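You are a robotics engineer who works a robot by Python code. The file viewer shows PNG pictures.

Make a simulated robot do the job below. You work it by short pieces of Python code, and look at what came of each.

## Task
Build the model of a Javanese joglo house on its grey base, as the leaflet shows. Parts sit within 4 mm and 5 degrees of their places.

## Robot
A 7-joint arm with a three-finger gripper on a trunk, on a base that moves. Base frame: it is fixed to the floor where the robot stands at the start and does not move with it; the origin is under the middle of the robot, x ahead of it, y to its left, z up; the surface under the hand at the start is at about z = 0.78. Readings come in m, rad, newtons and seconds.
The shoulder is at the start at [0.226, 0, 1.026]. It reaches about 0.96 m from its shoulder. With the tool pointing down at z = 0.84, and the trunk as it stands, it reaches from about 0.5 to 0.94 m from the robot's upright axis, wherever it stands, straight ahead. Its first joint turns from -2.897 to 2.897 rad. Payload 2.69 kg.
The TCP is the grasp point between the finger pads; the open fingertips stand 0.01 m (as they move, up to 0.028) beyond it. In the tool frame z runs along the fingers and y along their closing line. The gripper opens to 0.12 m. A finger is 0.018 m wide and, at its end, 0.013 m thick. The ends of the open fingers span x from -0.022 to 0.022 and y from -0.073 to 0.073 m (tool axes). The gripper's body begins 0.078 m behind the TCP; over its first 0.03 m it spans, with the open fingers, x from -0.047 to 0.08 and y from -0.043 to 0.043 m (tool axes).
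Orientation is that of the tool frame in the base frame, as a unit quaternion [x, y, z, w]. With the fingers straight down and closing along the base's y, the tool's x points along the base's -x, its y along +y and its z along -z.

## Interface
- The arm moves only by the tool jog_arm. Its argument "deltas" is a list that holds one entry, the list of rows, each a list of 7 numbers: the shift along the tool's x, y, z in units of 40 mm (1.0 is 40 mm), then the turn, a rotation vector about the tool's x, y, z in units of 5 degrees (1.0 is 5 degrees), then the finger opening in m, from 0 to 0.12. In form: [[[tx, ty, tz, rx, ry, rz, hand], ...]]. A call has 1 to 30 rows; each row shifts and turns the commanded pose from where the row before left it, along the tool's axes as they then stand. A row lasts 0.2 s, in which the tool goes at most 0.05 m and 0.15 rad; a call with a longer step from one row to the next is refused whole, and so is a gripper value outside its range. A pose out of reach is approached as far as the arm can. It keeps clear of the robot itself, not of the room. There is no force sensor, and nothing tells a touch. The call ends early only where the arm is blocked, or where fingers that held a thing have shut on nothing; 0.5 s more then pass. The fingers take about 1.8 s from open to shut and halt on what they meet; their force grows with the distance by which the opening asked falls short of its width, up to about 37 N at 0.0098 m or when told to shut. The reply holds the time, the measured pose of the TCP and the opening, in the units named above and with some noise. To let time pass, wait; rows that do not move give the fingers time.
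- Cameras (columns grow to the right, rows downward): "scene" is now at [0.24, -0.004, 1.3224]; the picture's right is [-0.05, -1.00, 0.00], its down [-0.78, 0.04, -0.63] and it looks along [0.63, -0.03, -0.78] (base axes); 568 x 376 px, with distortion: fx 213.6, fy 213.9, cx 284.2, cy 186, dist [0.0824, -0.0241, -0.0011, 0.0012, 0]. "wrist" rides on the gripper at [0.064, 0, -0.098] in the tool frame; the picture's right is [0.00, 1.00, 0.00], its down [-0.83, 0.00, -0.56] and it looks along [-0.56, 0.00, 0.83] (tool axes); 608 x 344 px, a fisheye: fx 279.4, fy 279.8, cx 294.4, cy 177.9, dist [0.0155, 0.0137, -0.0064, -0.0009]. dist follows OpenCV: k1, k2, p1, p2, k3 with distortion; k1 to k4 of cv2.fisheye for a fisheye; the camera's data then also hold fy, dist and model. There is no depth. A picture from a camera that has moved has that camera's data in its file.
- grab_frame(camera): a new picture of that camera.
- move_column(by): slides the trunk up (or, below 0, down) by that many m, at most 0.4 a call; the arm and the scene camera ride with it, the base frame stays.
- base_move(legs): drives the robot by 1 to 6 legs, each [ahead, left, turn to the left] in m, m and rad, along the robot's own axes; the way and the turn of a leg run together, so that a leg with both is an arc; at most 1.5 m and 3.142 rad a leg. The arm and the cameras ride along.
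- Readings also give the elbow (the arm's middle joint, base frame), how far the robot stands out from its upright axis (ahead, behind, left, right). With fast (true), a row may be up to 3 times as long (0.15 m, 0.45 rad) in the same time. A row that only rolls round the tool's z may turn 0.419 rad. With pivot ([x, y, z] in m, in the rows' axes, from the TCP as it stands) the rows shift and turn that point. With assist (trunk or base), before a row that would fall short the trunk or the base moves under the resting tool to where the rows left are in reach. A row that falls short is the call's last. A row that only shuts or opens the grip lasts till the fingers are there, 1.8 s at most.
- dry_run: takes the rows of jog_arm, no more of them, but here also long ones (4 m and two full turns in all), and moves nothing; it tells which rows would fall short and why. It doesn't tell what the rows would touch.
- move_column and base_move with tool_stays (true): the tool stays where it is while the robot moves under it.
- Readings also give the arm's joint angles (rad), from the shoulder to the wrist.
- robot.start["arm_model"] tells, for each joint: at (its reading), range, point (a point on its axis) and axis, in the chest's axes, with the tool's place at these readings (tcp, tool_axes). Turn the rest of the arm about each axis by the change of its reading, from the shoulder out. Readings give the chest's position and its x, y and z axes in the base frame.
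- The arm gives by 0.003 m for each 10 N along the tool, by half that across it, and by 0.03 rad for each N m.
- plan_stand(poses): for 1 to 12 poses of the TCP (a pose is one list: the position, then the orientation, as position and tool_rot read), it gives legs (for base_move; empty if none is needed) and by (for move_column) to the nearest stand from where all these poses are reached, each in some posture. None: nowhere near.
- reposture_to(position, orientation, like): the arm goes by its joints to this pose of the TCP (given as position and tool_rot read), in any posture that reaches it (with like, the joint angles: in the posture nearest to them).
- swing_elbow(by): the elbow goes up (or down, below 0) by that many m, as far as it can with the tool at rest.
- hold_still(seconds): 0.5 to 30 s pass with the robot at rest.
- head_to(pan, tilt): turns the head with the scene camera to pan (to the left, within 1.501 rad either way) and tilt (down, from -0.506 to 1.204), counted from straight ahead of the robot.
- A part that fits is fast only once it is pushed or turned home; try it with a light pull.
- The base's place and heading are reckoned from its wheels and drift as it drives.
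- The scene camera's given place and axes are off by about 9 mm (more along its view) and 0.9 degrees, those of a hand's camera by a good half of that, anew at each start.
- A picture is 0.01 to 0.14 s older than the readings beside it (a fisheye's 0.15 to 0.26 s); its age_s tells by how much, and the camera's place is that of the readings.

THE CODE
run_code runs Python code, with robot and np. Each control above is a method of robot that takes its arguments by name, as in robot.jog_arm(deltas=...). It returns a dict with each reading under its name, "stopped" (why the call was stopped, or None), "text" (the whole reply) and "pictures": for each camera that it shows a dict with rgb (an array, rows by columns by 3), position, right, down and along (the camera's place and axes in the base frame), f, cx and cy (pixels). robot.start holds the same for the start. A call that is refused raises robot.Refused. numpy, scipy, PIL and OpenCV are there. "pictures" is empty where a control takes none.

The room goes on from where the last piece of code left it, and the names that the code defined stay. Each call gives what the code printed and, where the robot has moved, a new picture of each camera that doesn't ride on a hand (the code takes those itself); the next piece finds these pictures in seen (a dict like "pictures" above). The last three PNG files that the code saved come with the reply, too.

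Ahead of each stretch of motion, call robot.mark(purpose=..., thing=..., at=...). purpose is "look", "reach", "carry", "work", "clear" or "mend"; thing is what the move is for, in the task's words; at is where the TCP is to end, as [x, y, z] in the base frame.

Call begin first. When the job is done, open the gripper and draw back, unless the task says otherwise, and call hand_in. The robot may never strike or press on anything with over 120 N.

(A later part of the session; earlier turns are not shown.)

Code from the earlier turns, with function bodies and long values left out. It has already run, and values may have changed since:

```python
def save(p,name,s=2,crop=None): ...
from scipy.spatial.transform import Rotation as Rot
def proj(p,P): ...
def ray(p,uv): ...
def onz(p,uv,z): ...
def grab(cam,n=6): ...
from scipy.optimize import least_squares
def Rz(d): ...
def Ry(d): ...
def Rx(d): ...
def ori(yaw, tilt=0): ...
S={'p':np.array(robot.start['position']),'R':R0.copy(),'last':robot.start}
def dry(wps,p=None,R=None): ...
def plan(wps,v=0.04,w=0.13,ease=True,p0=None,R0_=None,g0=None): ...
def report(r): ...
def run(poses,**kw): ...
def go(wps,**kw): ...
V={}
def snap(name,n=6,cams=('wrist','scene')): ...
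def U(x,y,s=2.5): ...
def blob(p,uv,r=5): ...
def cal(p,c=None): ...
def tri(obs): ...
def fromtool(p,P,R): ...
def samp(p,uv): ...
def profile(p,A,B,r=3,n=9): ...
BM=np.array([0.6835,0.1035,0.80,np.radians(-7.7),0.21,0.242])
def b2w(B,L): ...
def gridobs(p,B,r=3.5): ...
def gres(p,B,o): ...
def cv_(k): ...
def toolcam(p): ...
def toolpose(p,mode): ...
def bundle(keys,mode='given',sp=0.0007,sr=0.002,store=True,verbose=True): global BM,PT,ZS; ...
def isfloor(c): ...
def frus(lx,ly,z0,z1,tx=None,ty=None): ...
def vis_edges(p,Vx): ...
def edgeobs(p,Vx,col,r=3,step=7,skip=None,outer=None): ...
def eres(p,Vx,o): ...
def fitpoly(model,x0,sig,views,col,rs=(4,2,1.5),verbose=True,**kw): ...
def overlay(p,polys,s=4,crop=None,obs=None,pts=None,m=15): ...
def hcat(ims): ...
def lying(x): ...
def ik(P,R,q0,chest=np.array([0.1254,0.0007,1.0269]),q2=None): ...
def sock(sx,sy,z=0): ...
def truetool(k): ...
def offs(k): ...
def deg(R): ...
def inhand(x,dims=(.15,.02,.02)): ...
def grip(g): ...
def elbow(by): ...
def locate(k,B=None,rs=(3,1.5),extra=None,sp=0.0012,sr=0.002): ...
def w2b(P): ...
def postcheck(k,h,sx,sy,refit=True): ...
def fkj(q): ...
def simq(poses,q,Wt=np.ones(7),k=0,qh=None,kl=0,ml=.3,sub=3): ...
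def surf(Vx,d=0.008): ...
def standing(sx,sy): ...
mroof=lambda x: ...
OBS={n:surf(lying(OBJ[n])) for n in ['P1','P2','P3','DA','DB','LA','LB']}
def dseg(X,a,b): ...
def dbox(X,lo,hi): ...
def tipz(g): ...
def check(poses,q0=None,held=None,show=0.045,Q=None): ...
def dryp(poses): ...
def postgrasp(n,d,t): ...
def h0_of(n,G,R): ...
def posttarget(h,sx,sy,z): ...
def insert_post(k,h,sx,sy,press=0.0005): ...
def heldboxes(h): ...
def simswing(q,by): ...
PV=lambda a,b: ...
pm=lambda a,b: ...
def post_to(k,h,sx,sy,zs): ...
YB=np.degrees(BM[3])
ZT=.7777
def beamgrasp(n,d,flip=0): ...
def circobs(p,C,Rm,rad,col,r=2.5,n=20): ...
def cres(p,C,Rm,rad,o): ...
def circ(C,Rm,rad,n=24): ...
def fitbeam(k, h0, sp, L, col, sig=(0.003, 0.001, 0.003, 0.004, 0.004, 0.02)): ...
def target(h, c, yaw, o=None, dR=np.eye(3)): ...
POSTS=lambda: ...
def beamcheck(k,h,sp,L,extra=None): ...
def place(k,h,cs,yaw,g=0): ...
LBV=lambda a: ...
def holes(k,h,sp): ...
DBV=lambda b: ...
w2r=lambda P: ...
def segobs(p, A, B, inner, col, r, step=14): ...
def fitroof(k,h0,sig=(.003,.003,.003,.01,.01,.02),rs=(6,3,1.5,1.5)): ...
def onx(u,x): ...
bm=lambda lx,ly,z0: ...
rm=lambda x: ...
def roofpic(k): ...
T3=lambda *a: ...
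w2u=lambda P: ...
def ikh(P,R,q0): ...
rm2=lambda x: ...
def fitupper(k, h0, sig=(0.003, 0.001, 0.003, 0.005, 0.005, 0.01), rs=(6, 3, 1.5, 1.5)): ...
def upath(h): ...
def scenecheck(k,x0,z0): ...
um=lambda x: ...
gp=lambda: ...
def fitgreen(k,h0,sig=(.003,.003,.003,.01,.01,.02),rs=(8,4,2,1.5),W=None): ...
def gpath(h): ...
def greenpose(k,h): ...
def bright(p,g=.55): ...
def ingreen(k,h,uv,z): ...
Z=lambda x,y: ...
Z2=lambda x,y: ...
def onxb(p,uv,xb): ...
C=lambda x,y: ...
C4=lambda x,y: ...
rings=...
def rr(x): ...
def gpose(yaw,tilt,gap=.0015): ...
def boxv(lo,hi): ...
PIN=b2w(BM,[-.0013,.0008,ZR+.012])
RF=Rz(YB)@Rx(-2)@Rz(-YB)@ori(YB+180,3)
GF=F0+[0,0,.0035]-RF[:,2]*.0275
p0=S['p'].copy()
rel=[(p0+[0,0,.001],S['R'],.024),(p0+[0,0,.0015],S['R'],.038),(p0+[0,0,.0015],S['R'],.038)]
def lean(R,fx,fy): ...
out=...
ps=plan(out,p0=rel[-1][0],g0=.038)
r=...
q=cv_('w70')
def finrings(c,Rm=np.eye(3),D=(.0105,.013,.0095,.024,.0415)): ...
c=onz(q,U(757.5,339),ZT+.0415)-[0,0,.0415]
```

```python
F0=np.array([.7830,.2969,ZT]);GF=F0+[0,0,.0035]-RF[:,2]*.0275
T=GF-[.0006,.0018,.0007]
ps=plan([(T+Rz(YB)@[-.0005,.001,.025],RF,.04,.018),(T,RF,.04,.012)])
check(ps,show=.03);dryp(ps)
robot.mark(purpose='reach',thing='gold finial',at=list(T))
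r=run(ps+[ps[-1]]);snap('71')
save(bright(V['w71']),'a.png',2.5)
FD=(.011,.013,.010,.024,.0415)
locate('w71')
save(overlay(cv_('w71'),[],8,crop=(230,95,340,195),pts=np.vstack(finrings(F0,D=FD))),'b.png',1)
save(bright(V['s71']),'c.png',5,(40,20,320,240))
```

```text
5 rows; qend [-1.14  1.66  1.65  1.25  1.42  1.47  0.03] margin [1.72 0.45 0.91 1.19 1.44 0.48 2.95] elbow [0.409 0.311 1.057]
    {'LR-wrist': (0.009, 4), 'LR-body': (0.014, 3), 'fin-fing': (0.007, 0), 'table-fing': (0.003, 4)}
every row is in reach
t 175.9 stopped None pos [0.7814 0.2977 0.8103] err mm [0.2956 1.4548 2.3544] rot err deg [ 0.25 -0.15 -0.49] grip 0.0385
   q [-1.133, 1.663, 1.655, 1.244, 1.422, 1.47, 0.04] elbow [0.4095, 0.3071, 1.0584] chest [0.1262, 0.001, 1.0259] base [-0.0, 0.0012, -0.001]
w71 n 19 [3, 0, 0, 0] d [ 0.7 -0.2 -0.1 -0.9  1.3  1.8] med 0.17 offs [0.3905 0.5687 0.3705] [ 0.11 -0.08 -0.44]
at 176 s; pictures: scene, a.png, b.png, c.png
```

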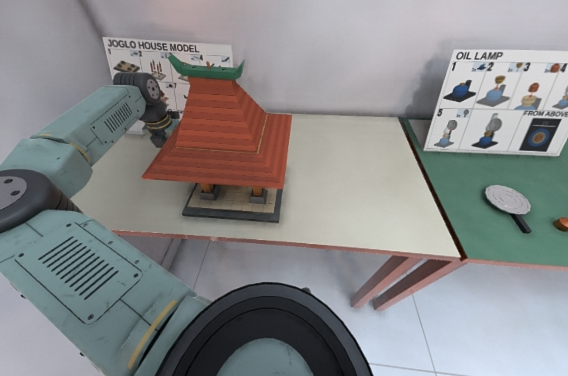

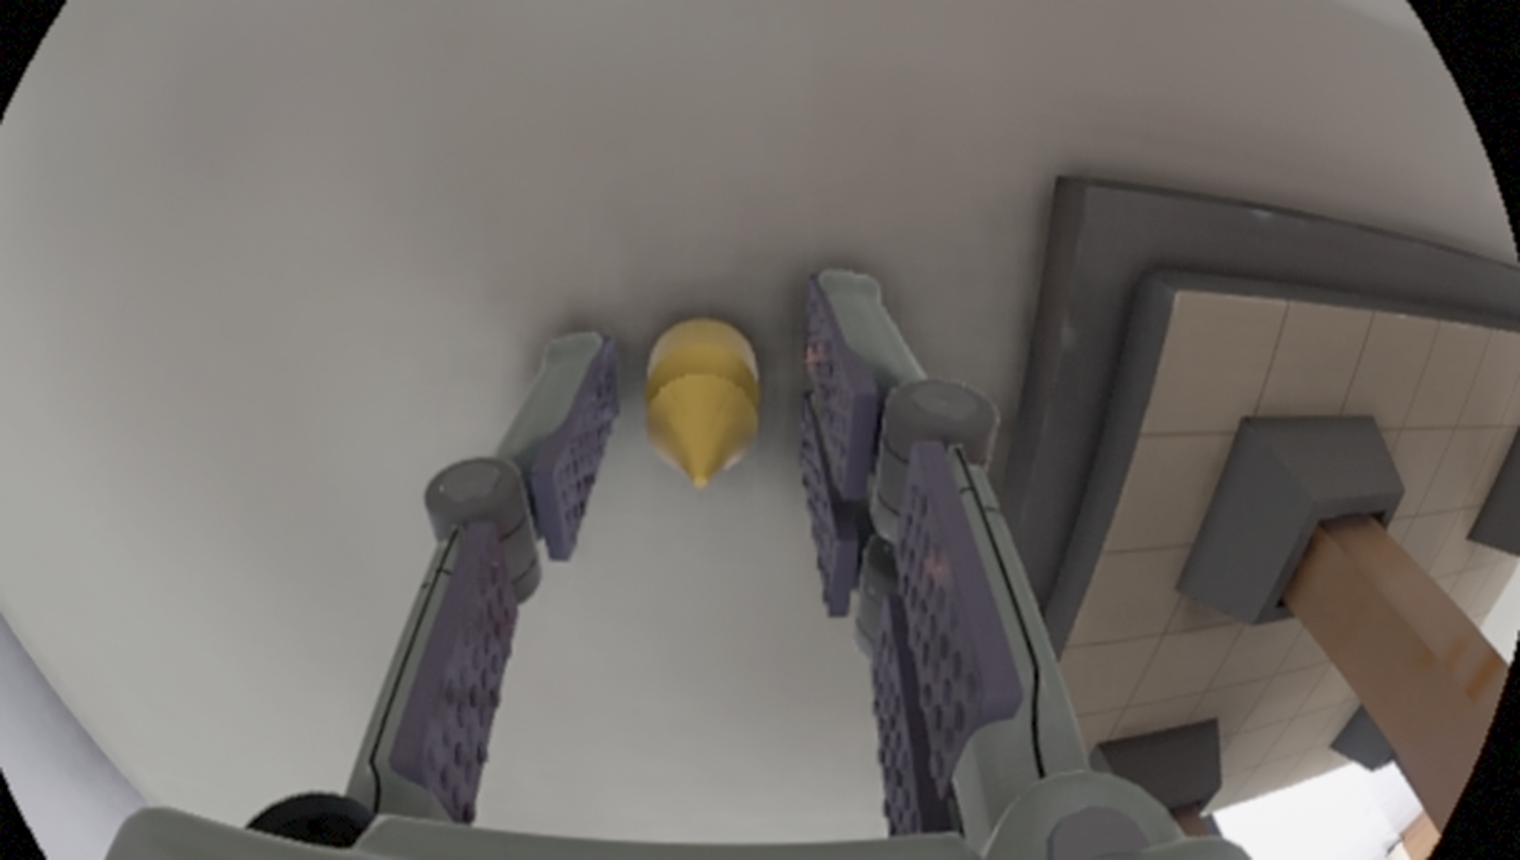

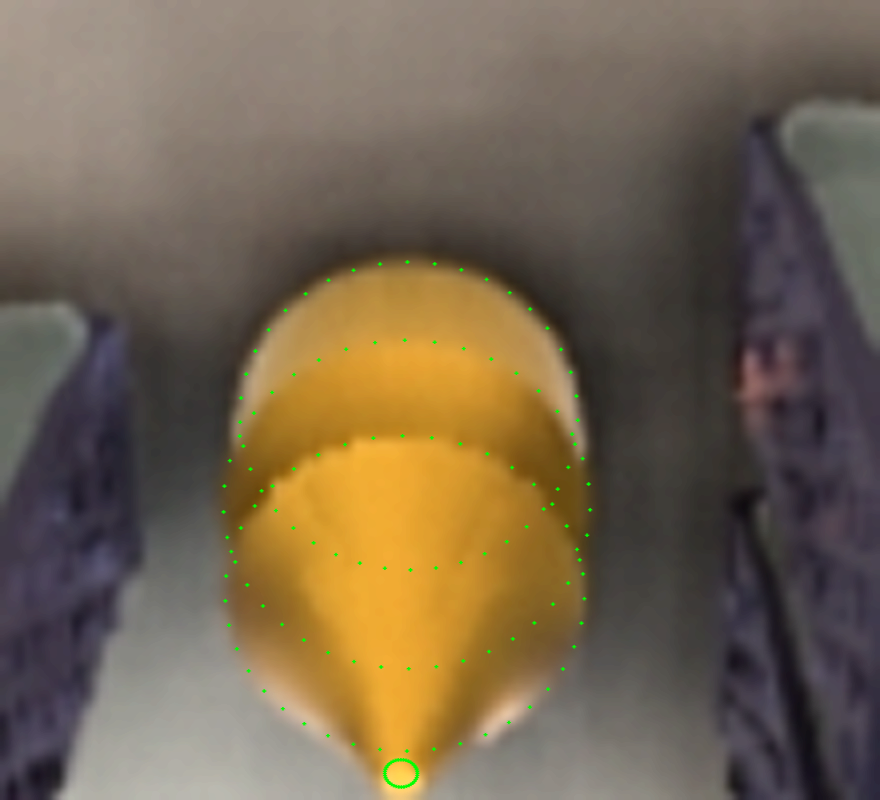

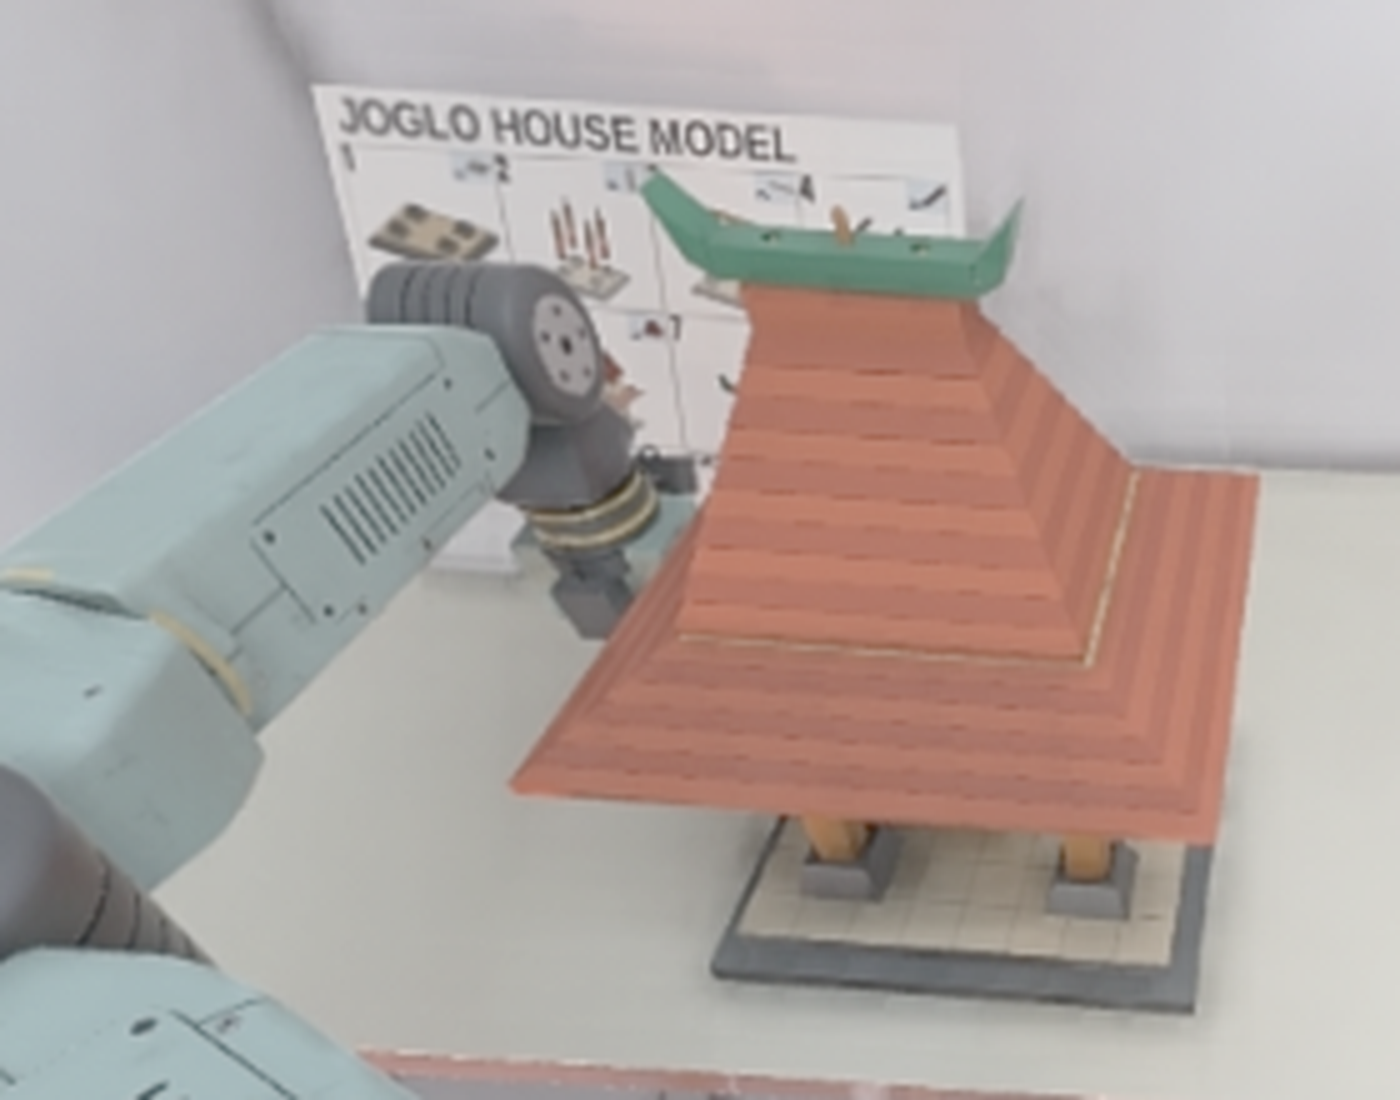

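```python
P,R=truetool('w71');print((F0-P)@R*1000)
T2=S['p']+Rz(YB)@[0,.0008,0]
robot.mark(purpose='reach',thing='gold finial',at=list(T2))
r=run([(T2,RF,.032),(T2,RF,.014),(T2,RF,.014),(T2,RF,.014)]);snap('72')
locate('w72')
save(hcat([overlay(cv_(k),[],8,crop=(230,100,340,210),pts=np.vstack(finrings(F0,D=FD))) for k in('w71','w72')]),'b.png',1)
```

```text
[-0.16   -1.3048 30.625 ]
t 177.5 stopped None pos [0.7816 0.3007 0.8088] err mm [0.3869 3.6623 0.8544] rot err deg [ 0.47 -0.28 -0.48] grip 0.0209
   q [-1.134, 1.665, 1.656, 1.248, 1.428, 1.466, 0.038] elbow [0.4089, 0.3094, 1.0584] chest [0.1264, 0.0012, 1.0257] base [-0.0, 0.0012, -0.001]
w72 n 20 [3, 0, 0, 0] d [ 1.2 -1.6  0.3 -0.2  0.7 -0.7] med 0.21 offs [ 0.3769  1.7027 -0.3562] [ 0.61 -0.29 -0.39]
at 178 s; pictures: scene, b.png
```

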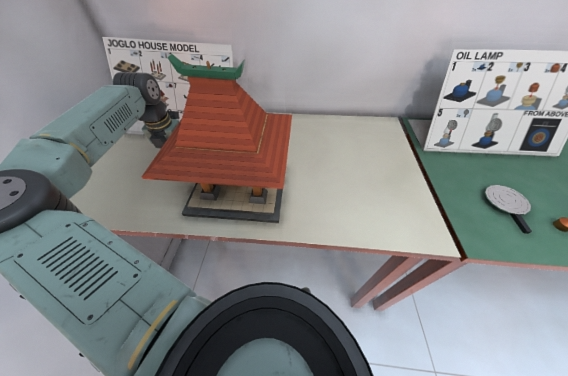

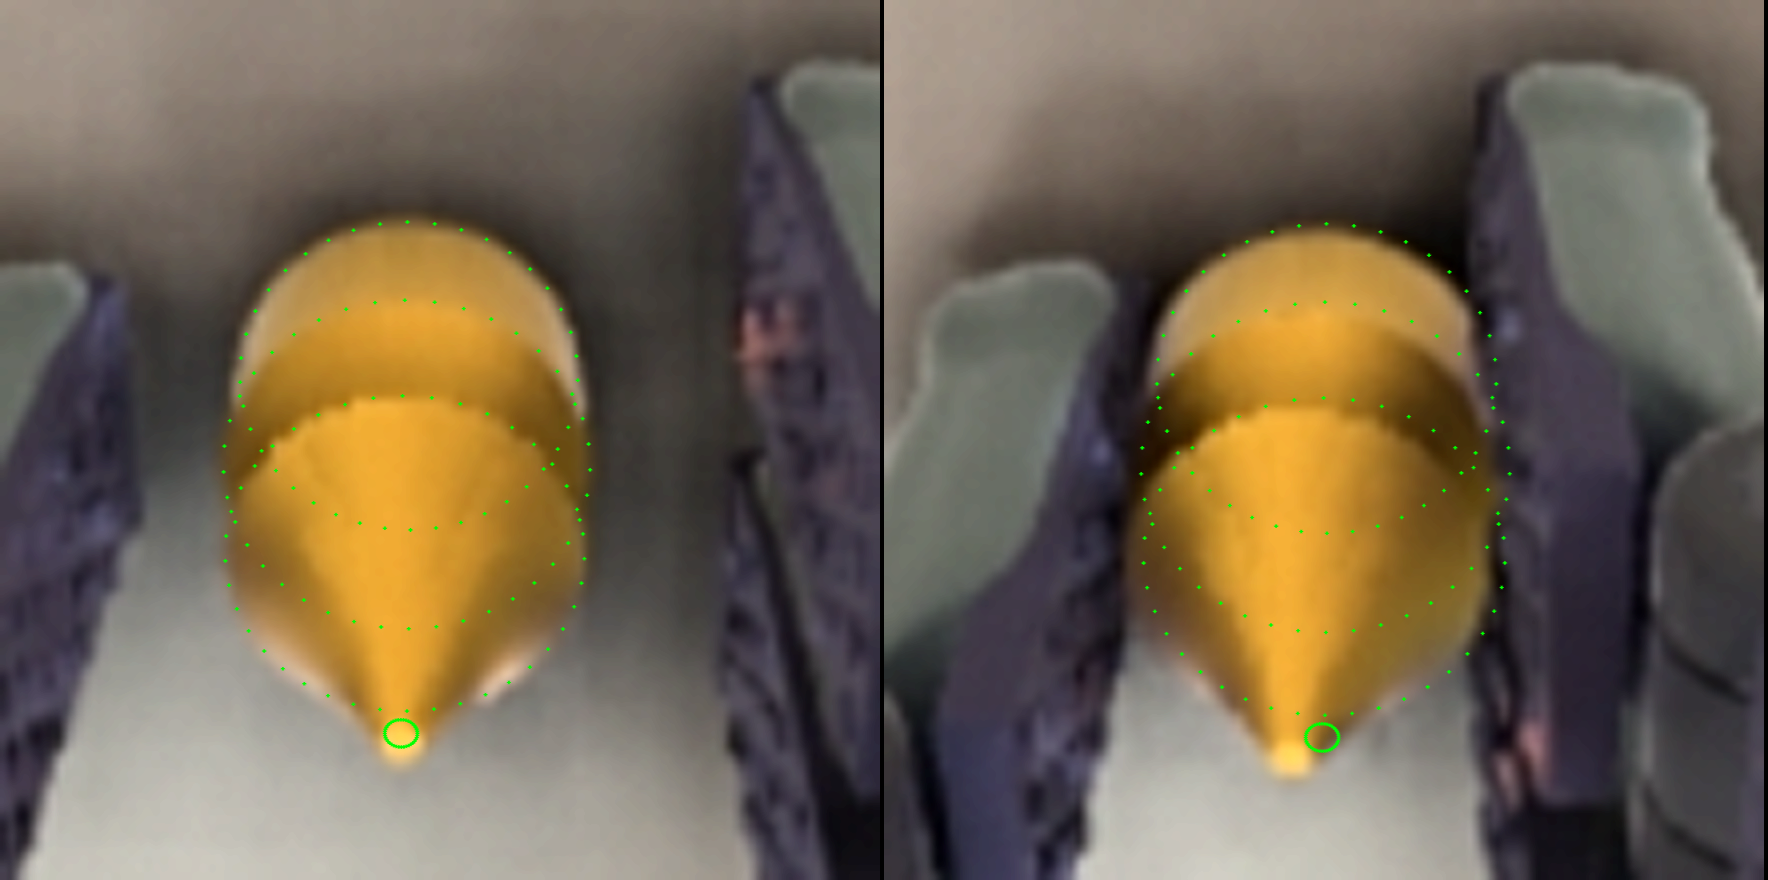

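```python
OBS.pop('fin',None)
hb=np.array([-.0005,-.0003,.030])
RH=lean(ori(YB+180),3,0)
HV=PIN+Rz(YB)@[-.012,0,.021]-RH@hb+[0,0,.001]
g=.014
wps=[(S['p']+Rz(YB)@[-.001,.006,.03],RF,g,.025),(b2w(BM,[.055,.24,.16]),lean(ori(YB+180),6,3),g),(b2w(BM,[.015,.21,.31]),lean(ori(YB+180),10,2),g),(b2w(BM,[-.018,.095,.388]),lean(ori(YB+180),10,0),g),(HV,RH,g,.03)]
ps=plan(wps)
check(ps,held=[((-.011,-.011,-.012),(.011,.011,.031))],show=.04);dryp(ps);print(HV)
```

```text
17 rows; qend [-1.15  2.15  1.1   1.45  1.01  1.98 -0.44] margin [1.55 0.02 0.92 1.09 1.45 0.02 2.56] elbow [0.374 0.256 1.236]
    {'LR-wrist': (0.011, 0), 'LR-body': (0.016, 0), 'LR-cam': (0.036, 0), 'LR-fing': (0.035, 2), 'UR-fing': (0.027, 16), 'UR-held': (0.028, 16), 'table-fing': (0.011, 0), 'table-held': (0.009, 0), 'ridge-fing': (0.016, 16), 'ridge-held': (0.01, 16)}
every row is in reach
[0.6646 0.1053 1.1783]
at 178 s; pictures: scene
```

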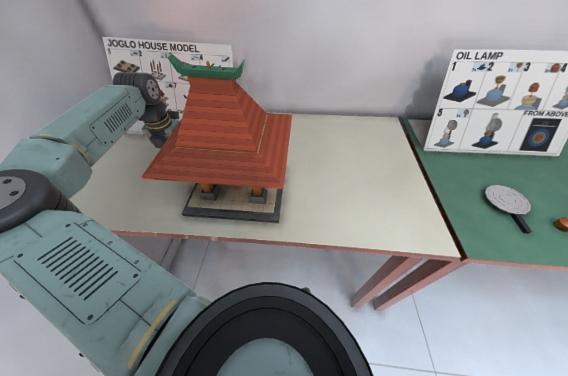

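```python
robot.mark(purpose='carry',thing='gold finial',at=list(PIN-RH@hb))
r=run(ps+[ps[-1]]*2);snap('73')
save(bright(V['w73']),'a.png',2.5);save(bright(V['s73']),'b.png',9,(150,0,270,100))
```

```text
t 181.4 stopped None pos [0.6649 0.1068 1.1777] err mm [ 0.2819  1.4836 -0.6133] rot err deg [ 0.22  0.23 -0.1 ] grip 0.0209
   q [-1.134, 2.122, 1.079, 1.449, 1.038, 2.011, -0.447] elbow [0.3817, 0.2598, 1.2311] chest [0.1266, 0.0013, 1.0257] base [-0.0, 0.0012, -0.001]
at 181 s; pictures: scene, a.png, b.png
```

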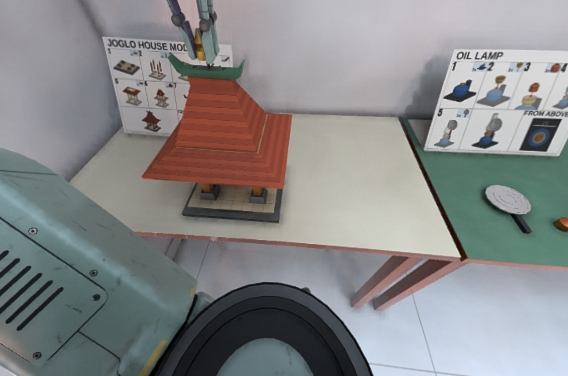

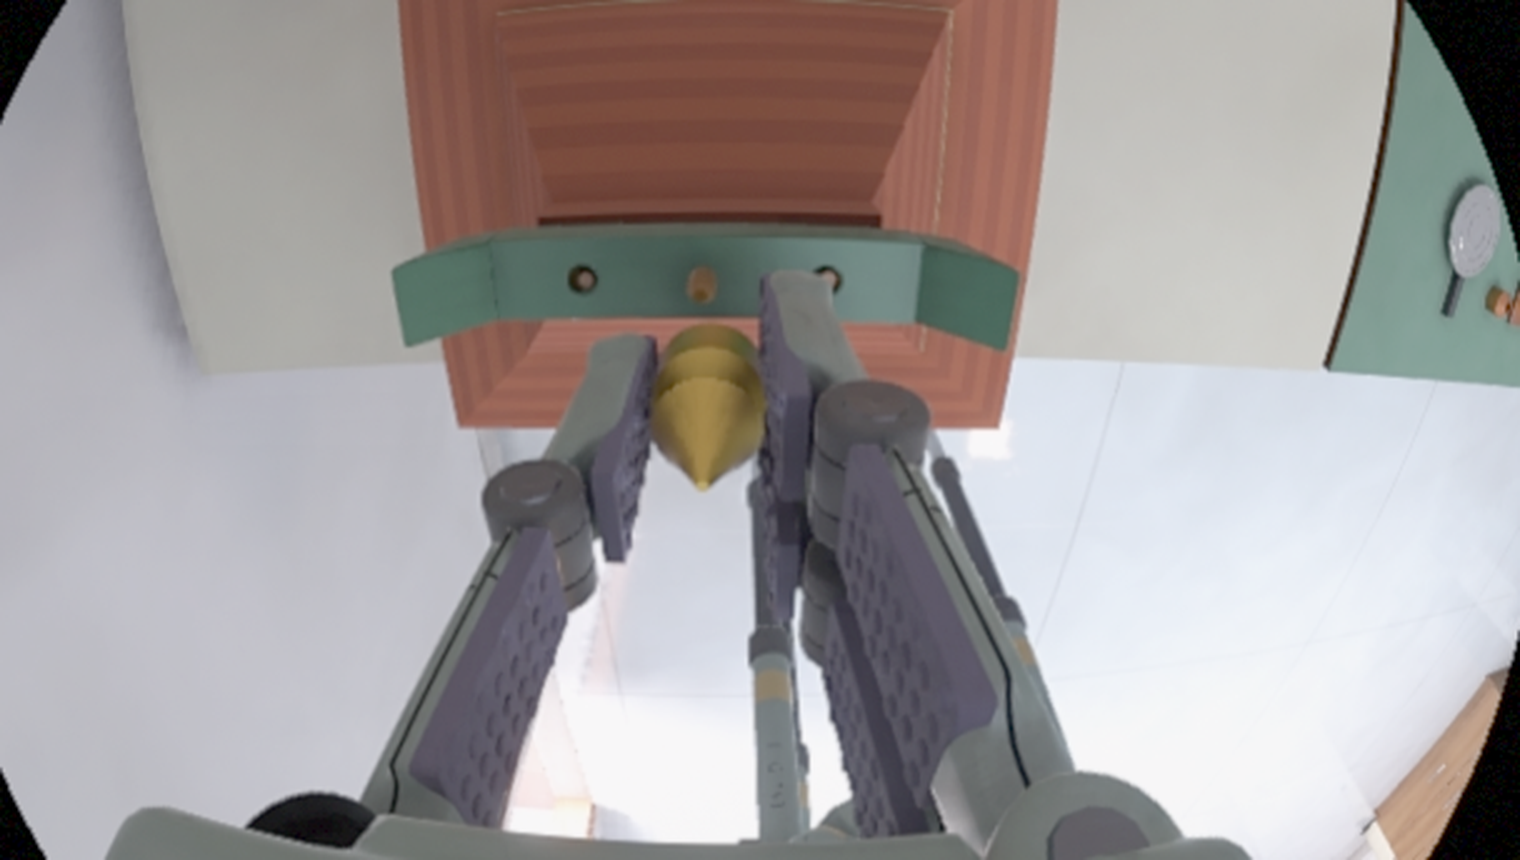

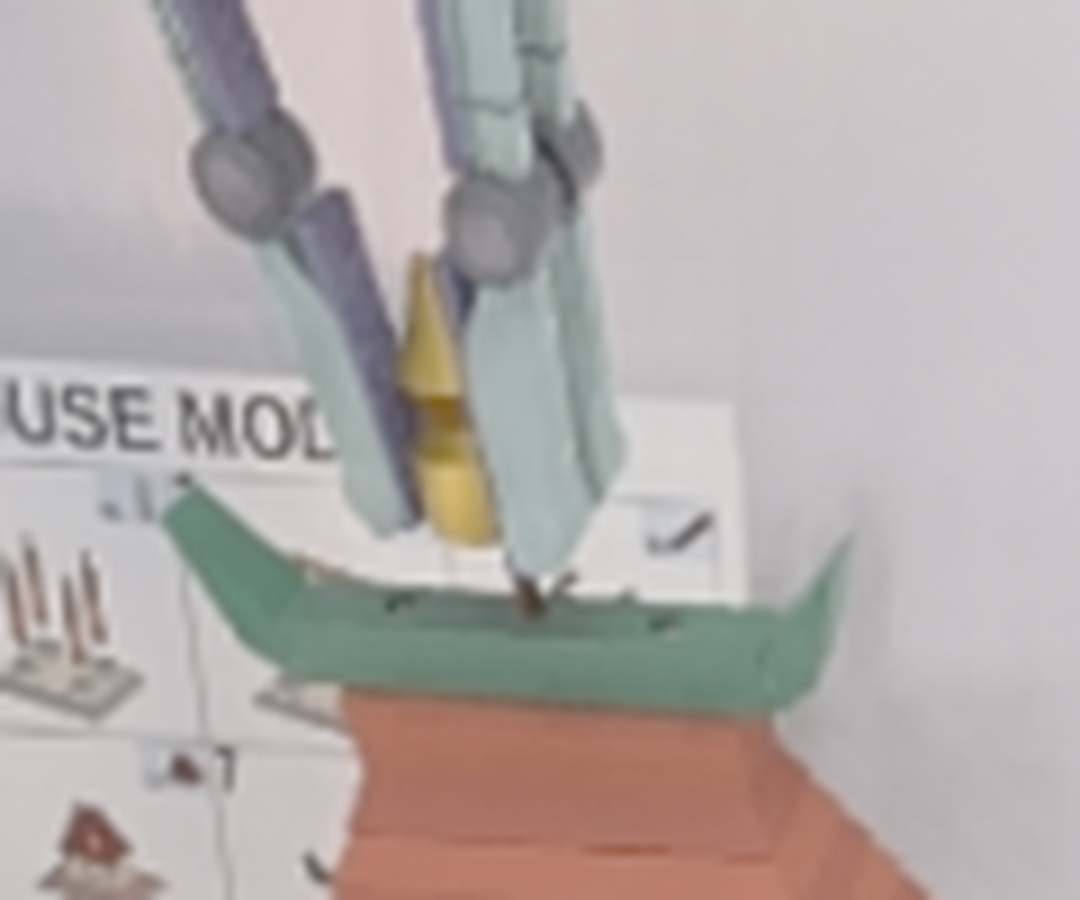

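```python
save(bright(V['w73'],.7),'a.png',6,(150,75,420,205))
save(bright(V['w73'],.7),'b.png',10,(245,100,325,205))
```

```text
at 181 s; pictures: a.png, b.png
```

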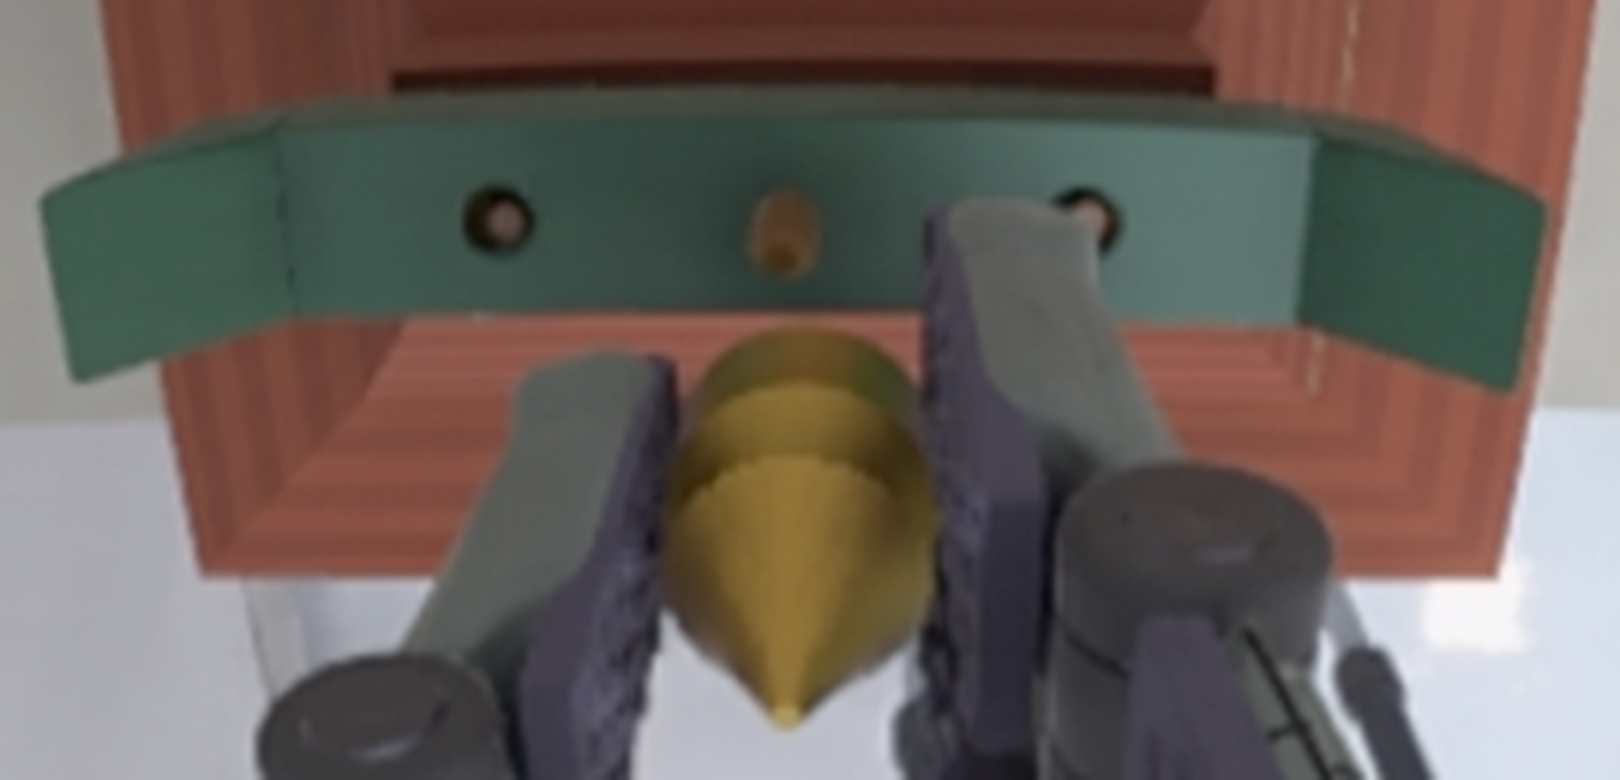

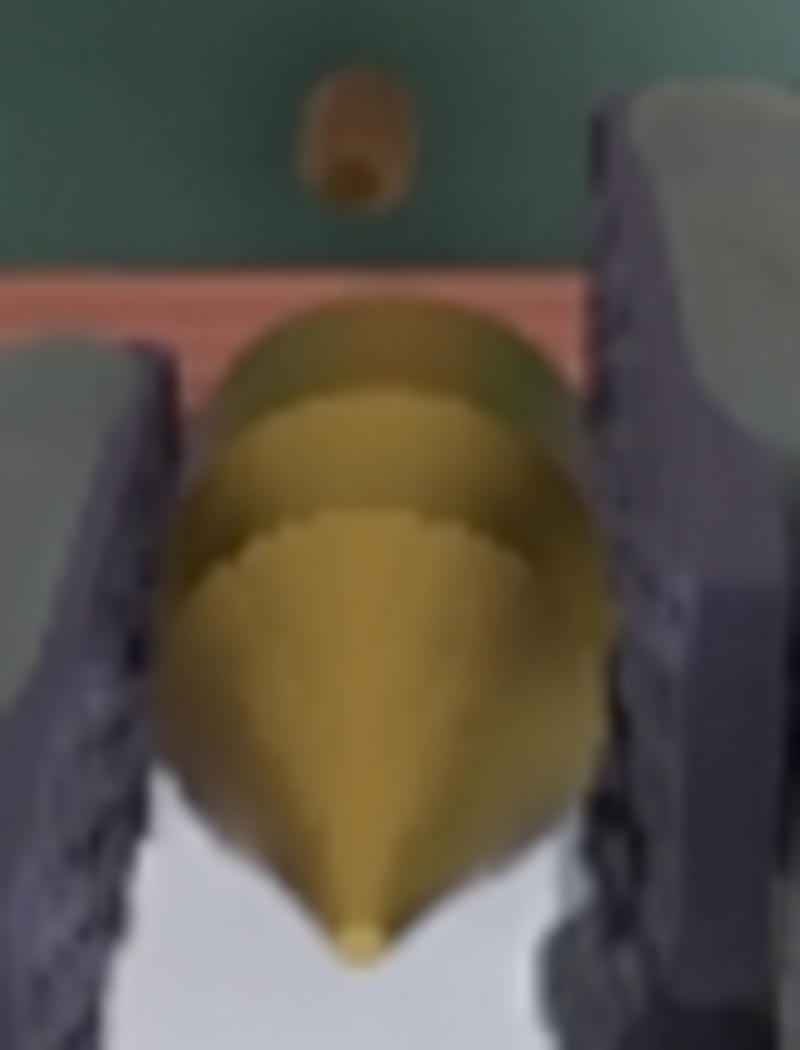

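```python
def CC(o,s): return lambda x,y:np.array(o)+(np.array([x,y])+.5)/s-.5
def ringres(q,c,Rm,D,pk,Cf):
    out=[];o=(q['position']-c)@Rm
    for pts,(r_,z) in zip(pk,[(D[0],0),(D[0],D[1]),(D[2],D[3]),(0,D[4])]):
        for a in pts:
            d=ray(q,Cf(*a))@Rm;X=o+d*(z-o[2])/d[2]
            out+=[np.linalg.norm(X[:2])-r_] if r_ else list(X[:2])
    return np.array(out)*1000
pk70=[[(418,124),(300,158),(540,160)],[(428,200),(182,430)],[(432,293),(435,730),(676,500)],[(464,669)]]
pk71=[[(405,217),(300,251),(510,249)],[(405,301),(222,470),(589,470)],[(403,398),(224,570),(585,570)],[(400,748)]]
f=lambda x:np.r_[ringres(cv_('w70'),np.r_[x[:2]+x[7:9],ZT],np.eye(3),x[2:7],pk70,CC((270,88),14)),ringres(cv_('w71'),np.r_[x[:2],ZT],np.eye(3),x[2:7],pk71,CC((230,100),8)),ringres(cv_('w4'),np.r_[x[:2]+x[9:11],ZT],np.eye(3),x[2:7],rings+[[(790,298)]],C4)*.5,x[7:]*100]
s=least_squares(f,np.r_[F0[:2],FD,0,0,0,0],x_scale=.001);print(s.x,np.abs(s.fun).max());FD=s.x[2:7]
pk73=[[(392,291),(290,326),(500,325),(228,400),(565,398)],[(390,386),(280,420),(500,418),(165,560),(610,600)],[(378,508),(270,538),(490,536),(152,700),(603,740)],[(360,945)]]
qt=toolcam(V['w73']);Rf=lambda x:Rot.from_rotvec([x[3],x[4],0]).as_matrix()@np.diag([1,-1,-1.])
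s=least_squares(lambda x:np.r_[ringres(qt,x[:3],Rf(x),FD,pk73,CC((245,100),10)),(x[2]-.0303)*300],[0,0,.03,0,0],x_scale=.001);xf=s.x;print('in hand',xf[:3]*1000,np.degrees(xf[3:]),s.fun.round(2))
Rt=V['w73']['tR'];print('axis in model frame',Rz(YB).T@Rt@Rf(xf)[:,2])
# ridge relative to tool
C6=CC((150,75),6)
def rfit(k,obs,Cf,Rt=None):
    qt=toolcam(V[k]);Rt=V[k]['tR'] if Rt is None else Rt
    def f(x):
        out=[]
        for L,uv in obs:
            X=(x[:3]+Rz(x[3]*1000)@np.array(L))@Rz(YB).T@Rt
            out+=list(proj(qt,X)-Cf(*uv))
        return np.array(out)
    s=least_squares(f,[0,0,-.04,0],x_scale=.001);print('res',s.fun.round(2),'yaw',s.x[3]*1000)
    e=Rz(YB).T@Rt@xf[:3]-s.x[:3];print('finial foot minus pin base, mm',e*1000);return e,s.x
e,xr=rfit('w73',[((0,.028,0),(499,220)),((0,-.028,0),(1085,222)),((0,0,.0115),(782,258))],C6)
e2,xr=rfit('w73',[((0,.028,0),(499,220)),((0,-.028,0),(1085,222))],C6)
# horn corners in the ridge's frame, for the next look
def onridge(k,x,uv,z):
    qt=toolcam(V[k]);M=Rz(-x[3]*1000)@Rz(YB).T@V[k]['tR'];o=M@qt['position']-Rz(-x[3]*1000)@x[:3];d=M@ray(qt,uv);return o+d*(z-o[2])/d[2]
HC=[onridge('w73',xr,C6(*a),z) for a,z in[((40,200),.015),((76,384),.015),((1548,208),.015),((1511,394),.015),((1312,138),0),((1296,326),0),((782,258),.0115),((786,313),0),((786,116),0)]]
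print(np.array(HC)*1000)
p=cv_('s62');C9=CC((150,0),9)
print('scene: tip',onxb(p,C9(420,253),-.0013+e[0]),'foot front',onxb(p,C9(470,547),-.0013+e[0]-.011),'pin base',onxb(p,C9(531,612),-.0013))
```

```text
[ 0.783   0.2969  0.0111  0.0131  0.0101  0.0246  0.0423  0.     -0.0002  0.0002  0.0018] 0.317897205485404
in hand [-1.6646  0.5803 30.5874] [-0.1833 -4.5197] [ 0.49 -0.01  0.03 -0.75 -0.66  0.4  -0.15  0.16 -0.16 -0.44  0.23 -0.11  0.19 -0.01 -0.08 -0.38  0.02  0.09]
axis in model frame [ 0.031  -0.0002  0.9995]
res [-0.13  0.14 -0.09  0.12  0.2  -0.23] yaw -0.6747612219058033
finial foot minus pin base, mm [-14.7707  -2.2599  20.4464]
res [ 0. -0.  0.  0.] yaw -0.682400285389462
finial foot minus pin base, mm [-14.8187  -2.1978  20.5353]
[[  8.5296  68.227   15.    ]
 [ -9.9028  68.0255  15.    ]
 [  8.1859 -67.9015  15.    ]
 [-10.0381 -67.4409  15.    ]
 [  9.3013 -49.2774   0.    ]
 [ -9.9254 -49.8119  -0.    ]
 [ -0.2106   0.1741  11.5   ]
 [ -9.7417   0.4562   0.    ]
 [  9.8952   0.2895   0.    ]]
scene: tip [-16.0707  -2.4372 383.7597] foot front [-27.0707  -1.5461 342.2863] pin base [ -1.3      0.9455 320.536 ]
at 181 s; pictures: none, as the robot has not moved
```

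```python
pk73=[[(392,289)],[(390,386),(160,600),(612,600)],[(378,508),(152,720),(603,740)],[(360,945)]]
s=least_squares(lambda x:np.r_[ringres(qt,x[:3],Rf(x),FD,pk73,CC((245,100),10)),(x[2]-.0303)*300],[0,0,.03,0,0],x_scale=.001);xf=s.x;print('in hand',xf[:3]*1000,np.degrees(xf[3:]),s.fun.round(2))
ax=Rz(YB).T@Rt@Rf(xf)[:,2];print(ax)
e,_=rfit('w73',[((0,.028,0),(499,220)),((0,-.028,0),(1085,222)),((0,0,.0115),(782,258))],C6)
assert abs(e[0]+.0143)<.001 and abs(e[1]+.002)<.001
T=S['p']-Rz(YB)@np.r_[e[:2],0]-[0,0,e[2]-.0145]
print(T)
robot.mark(purpose='carry',thing='gold finial',at=list(T-[0,0,.0145]))
p0=S['p'].copy();d=T-p0
ps=[(p0+d*np.array([a,a,b]),RH,g) for a,b in[(.3,.1),(.7,.35),(.95,.7),(1,1),(1,1),(1,1)]]
r=run(ps);snap('74')
save(bright(V['w74'],.7),'a.png',6,(140,85,430,215));save(bright(V['s74']),'b.png',9,(150,0,270,100))
```

```text
in hand [-0.8834  0.4588 30.6451] [-0.0262 -3.1038] [-0.08  0.05 -0.22 -0.27  0.16 -0.06 -0.01 -0.13  0.02  0.1 ]
[ 0.0063 -0.0029  1.    ]
res [-0.13  0.14 -0.09  0.12  0.2  -0.23] yaw -0.6747612219058033
finial foot minus pin base, mm [-13.9874  -2.1397  20.4266]
[0.6788 0.1055 1.1724]
t 182.7 stopped None pos [0.679  0.1063 1.1707] err mm [ 0.2335  0.765  -1.6867] rot err deg [ 0.22  0.23 -0.1 ] grip 0.0209
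   q [-1.107, 2.115, 1.107, 1.426, 1.059, 2.0, -0.431] elbow [0.3891, 0.2541, 1.2256] chest [0.1267, 0.0012, 1.0257] base [-0.0, 0.0012, -0.001]
at 183 s; pictures: scene, a.png, b.png
```

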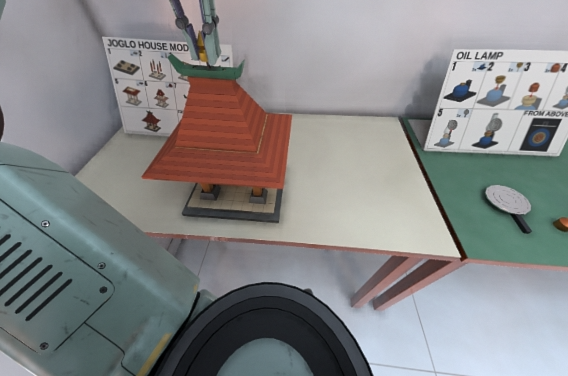

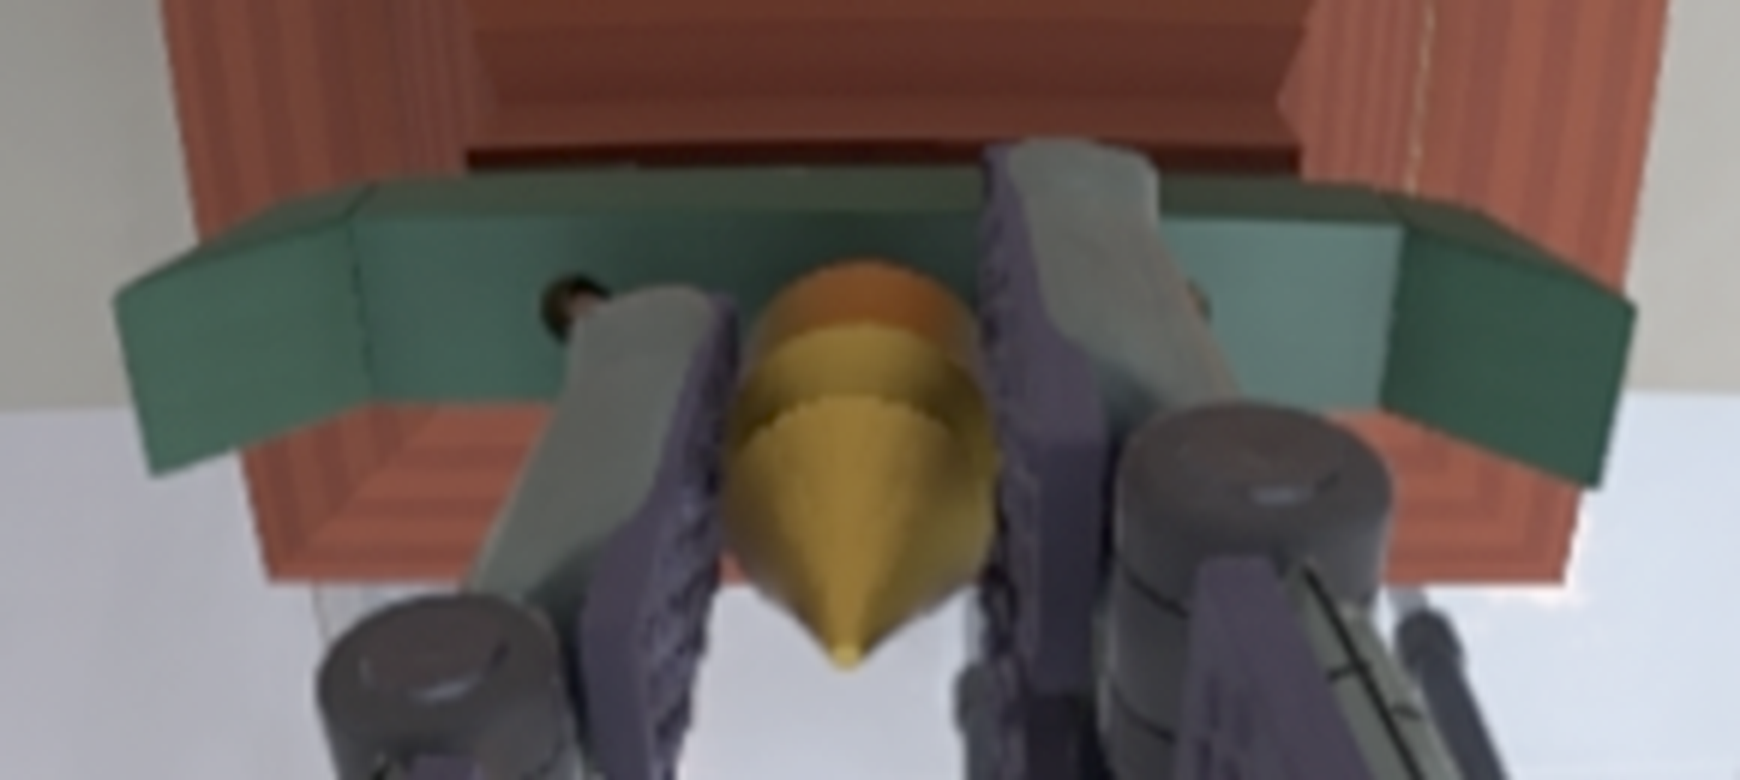

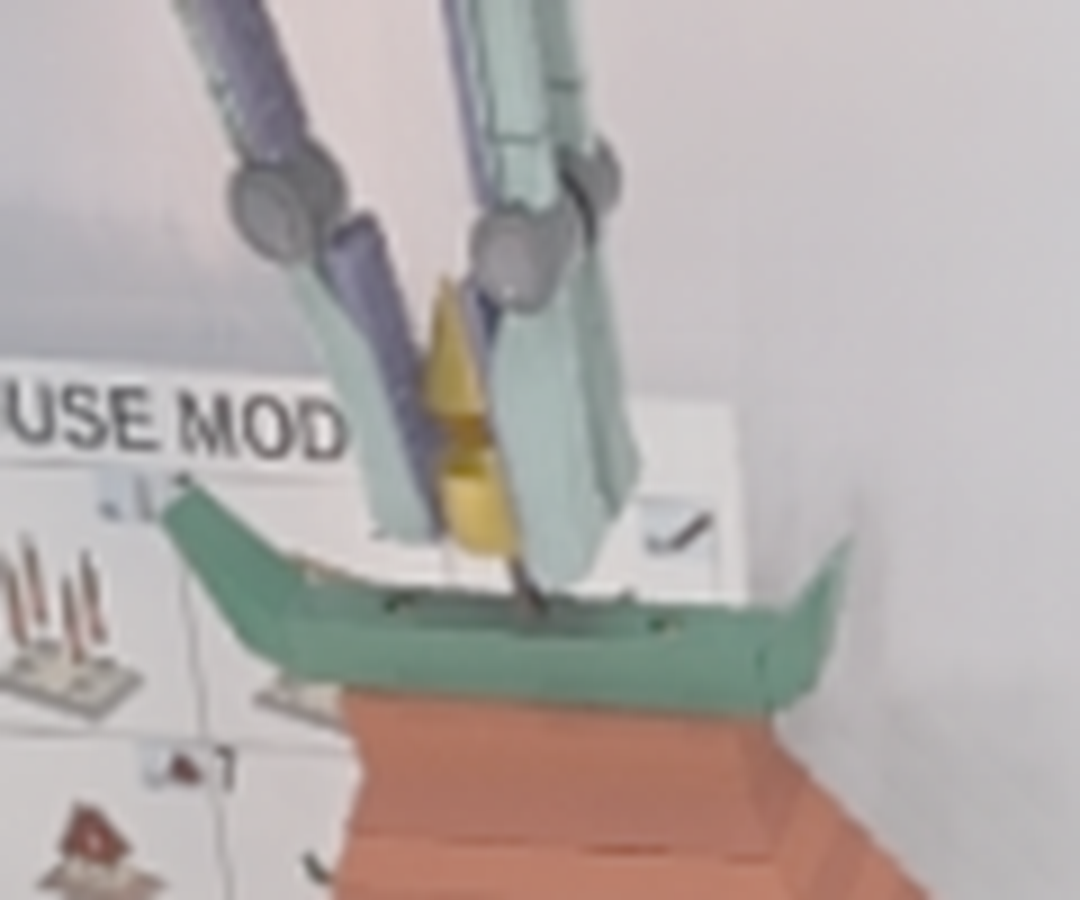

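```python
e,xr4=rfit('w74',list(zip(HC[:6],[(112,298),(152,479),(1638,307),(1598,491),(1402,228),(1383,411)]))+[((0,.028,0),(577,307))],CC((140,85),6))
print('scene: tip',onxb(p,C9(447,276),-.0013+e[0]))
```

```text
res [-0.14 -0.09  0.06 -0.18  0.29  0.18 -0.08 -0.33 -0.07 -0.13 -0.19  0.12  0.12  0.43] yaw -0.5404376602637503
finial foot minus pin base, mm [-1.6166  0.1708 12.8556]
scene: tip [ -2.9166  -0.6097 376.8439]
at 183 s; pictures: none, as the robot has not moved
```

```python
p0=S['p'].copy();c=p0+Rz(YB)@np.array([.0015,0,0])
robot.mark(purpose='carry',thing='gold finial',at=list(c-[0,0,.014]))
r=run([(c-[0,0,dz],RH,g) for dz in(0,.001,.003,.0055,.0075,.0075,.0075)]);snap('75')
save(bright(V['w75'],.7),'a.png',6,(135,85,435,215));save(bright(V['s75']),'b.png',9,(150,0,270,100))
```

```text
t 184.2 stopped None pos [0.6802 0.1066 1.1623] err mm [-0.0526  1.2689 -2.5867] rot err deg [ 0.33  0.1  -0.1 ] grip 0.0209
   q [-1.108, 2.105, 1.114, 1.442, 1.066, 1.988, -0.436] elbow [0.3894, 0.2558, 1.2215] chest [0.1267, 0.0012, 1.0257] base [-0.0, 0.0012, -0.001]
at 184 s; pictures: scene, a.png, b.png
```

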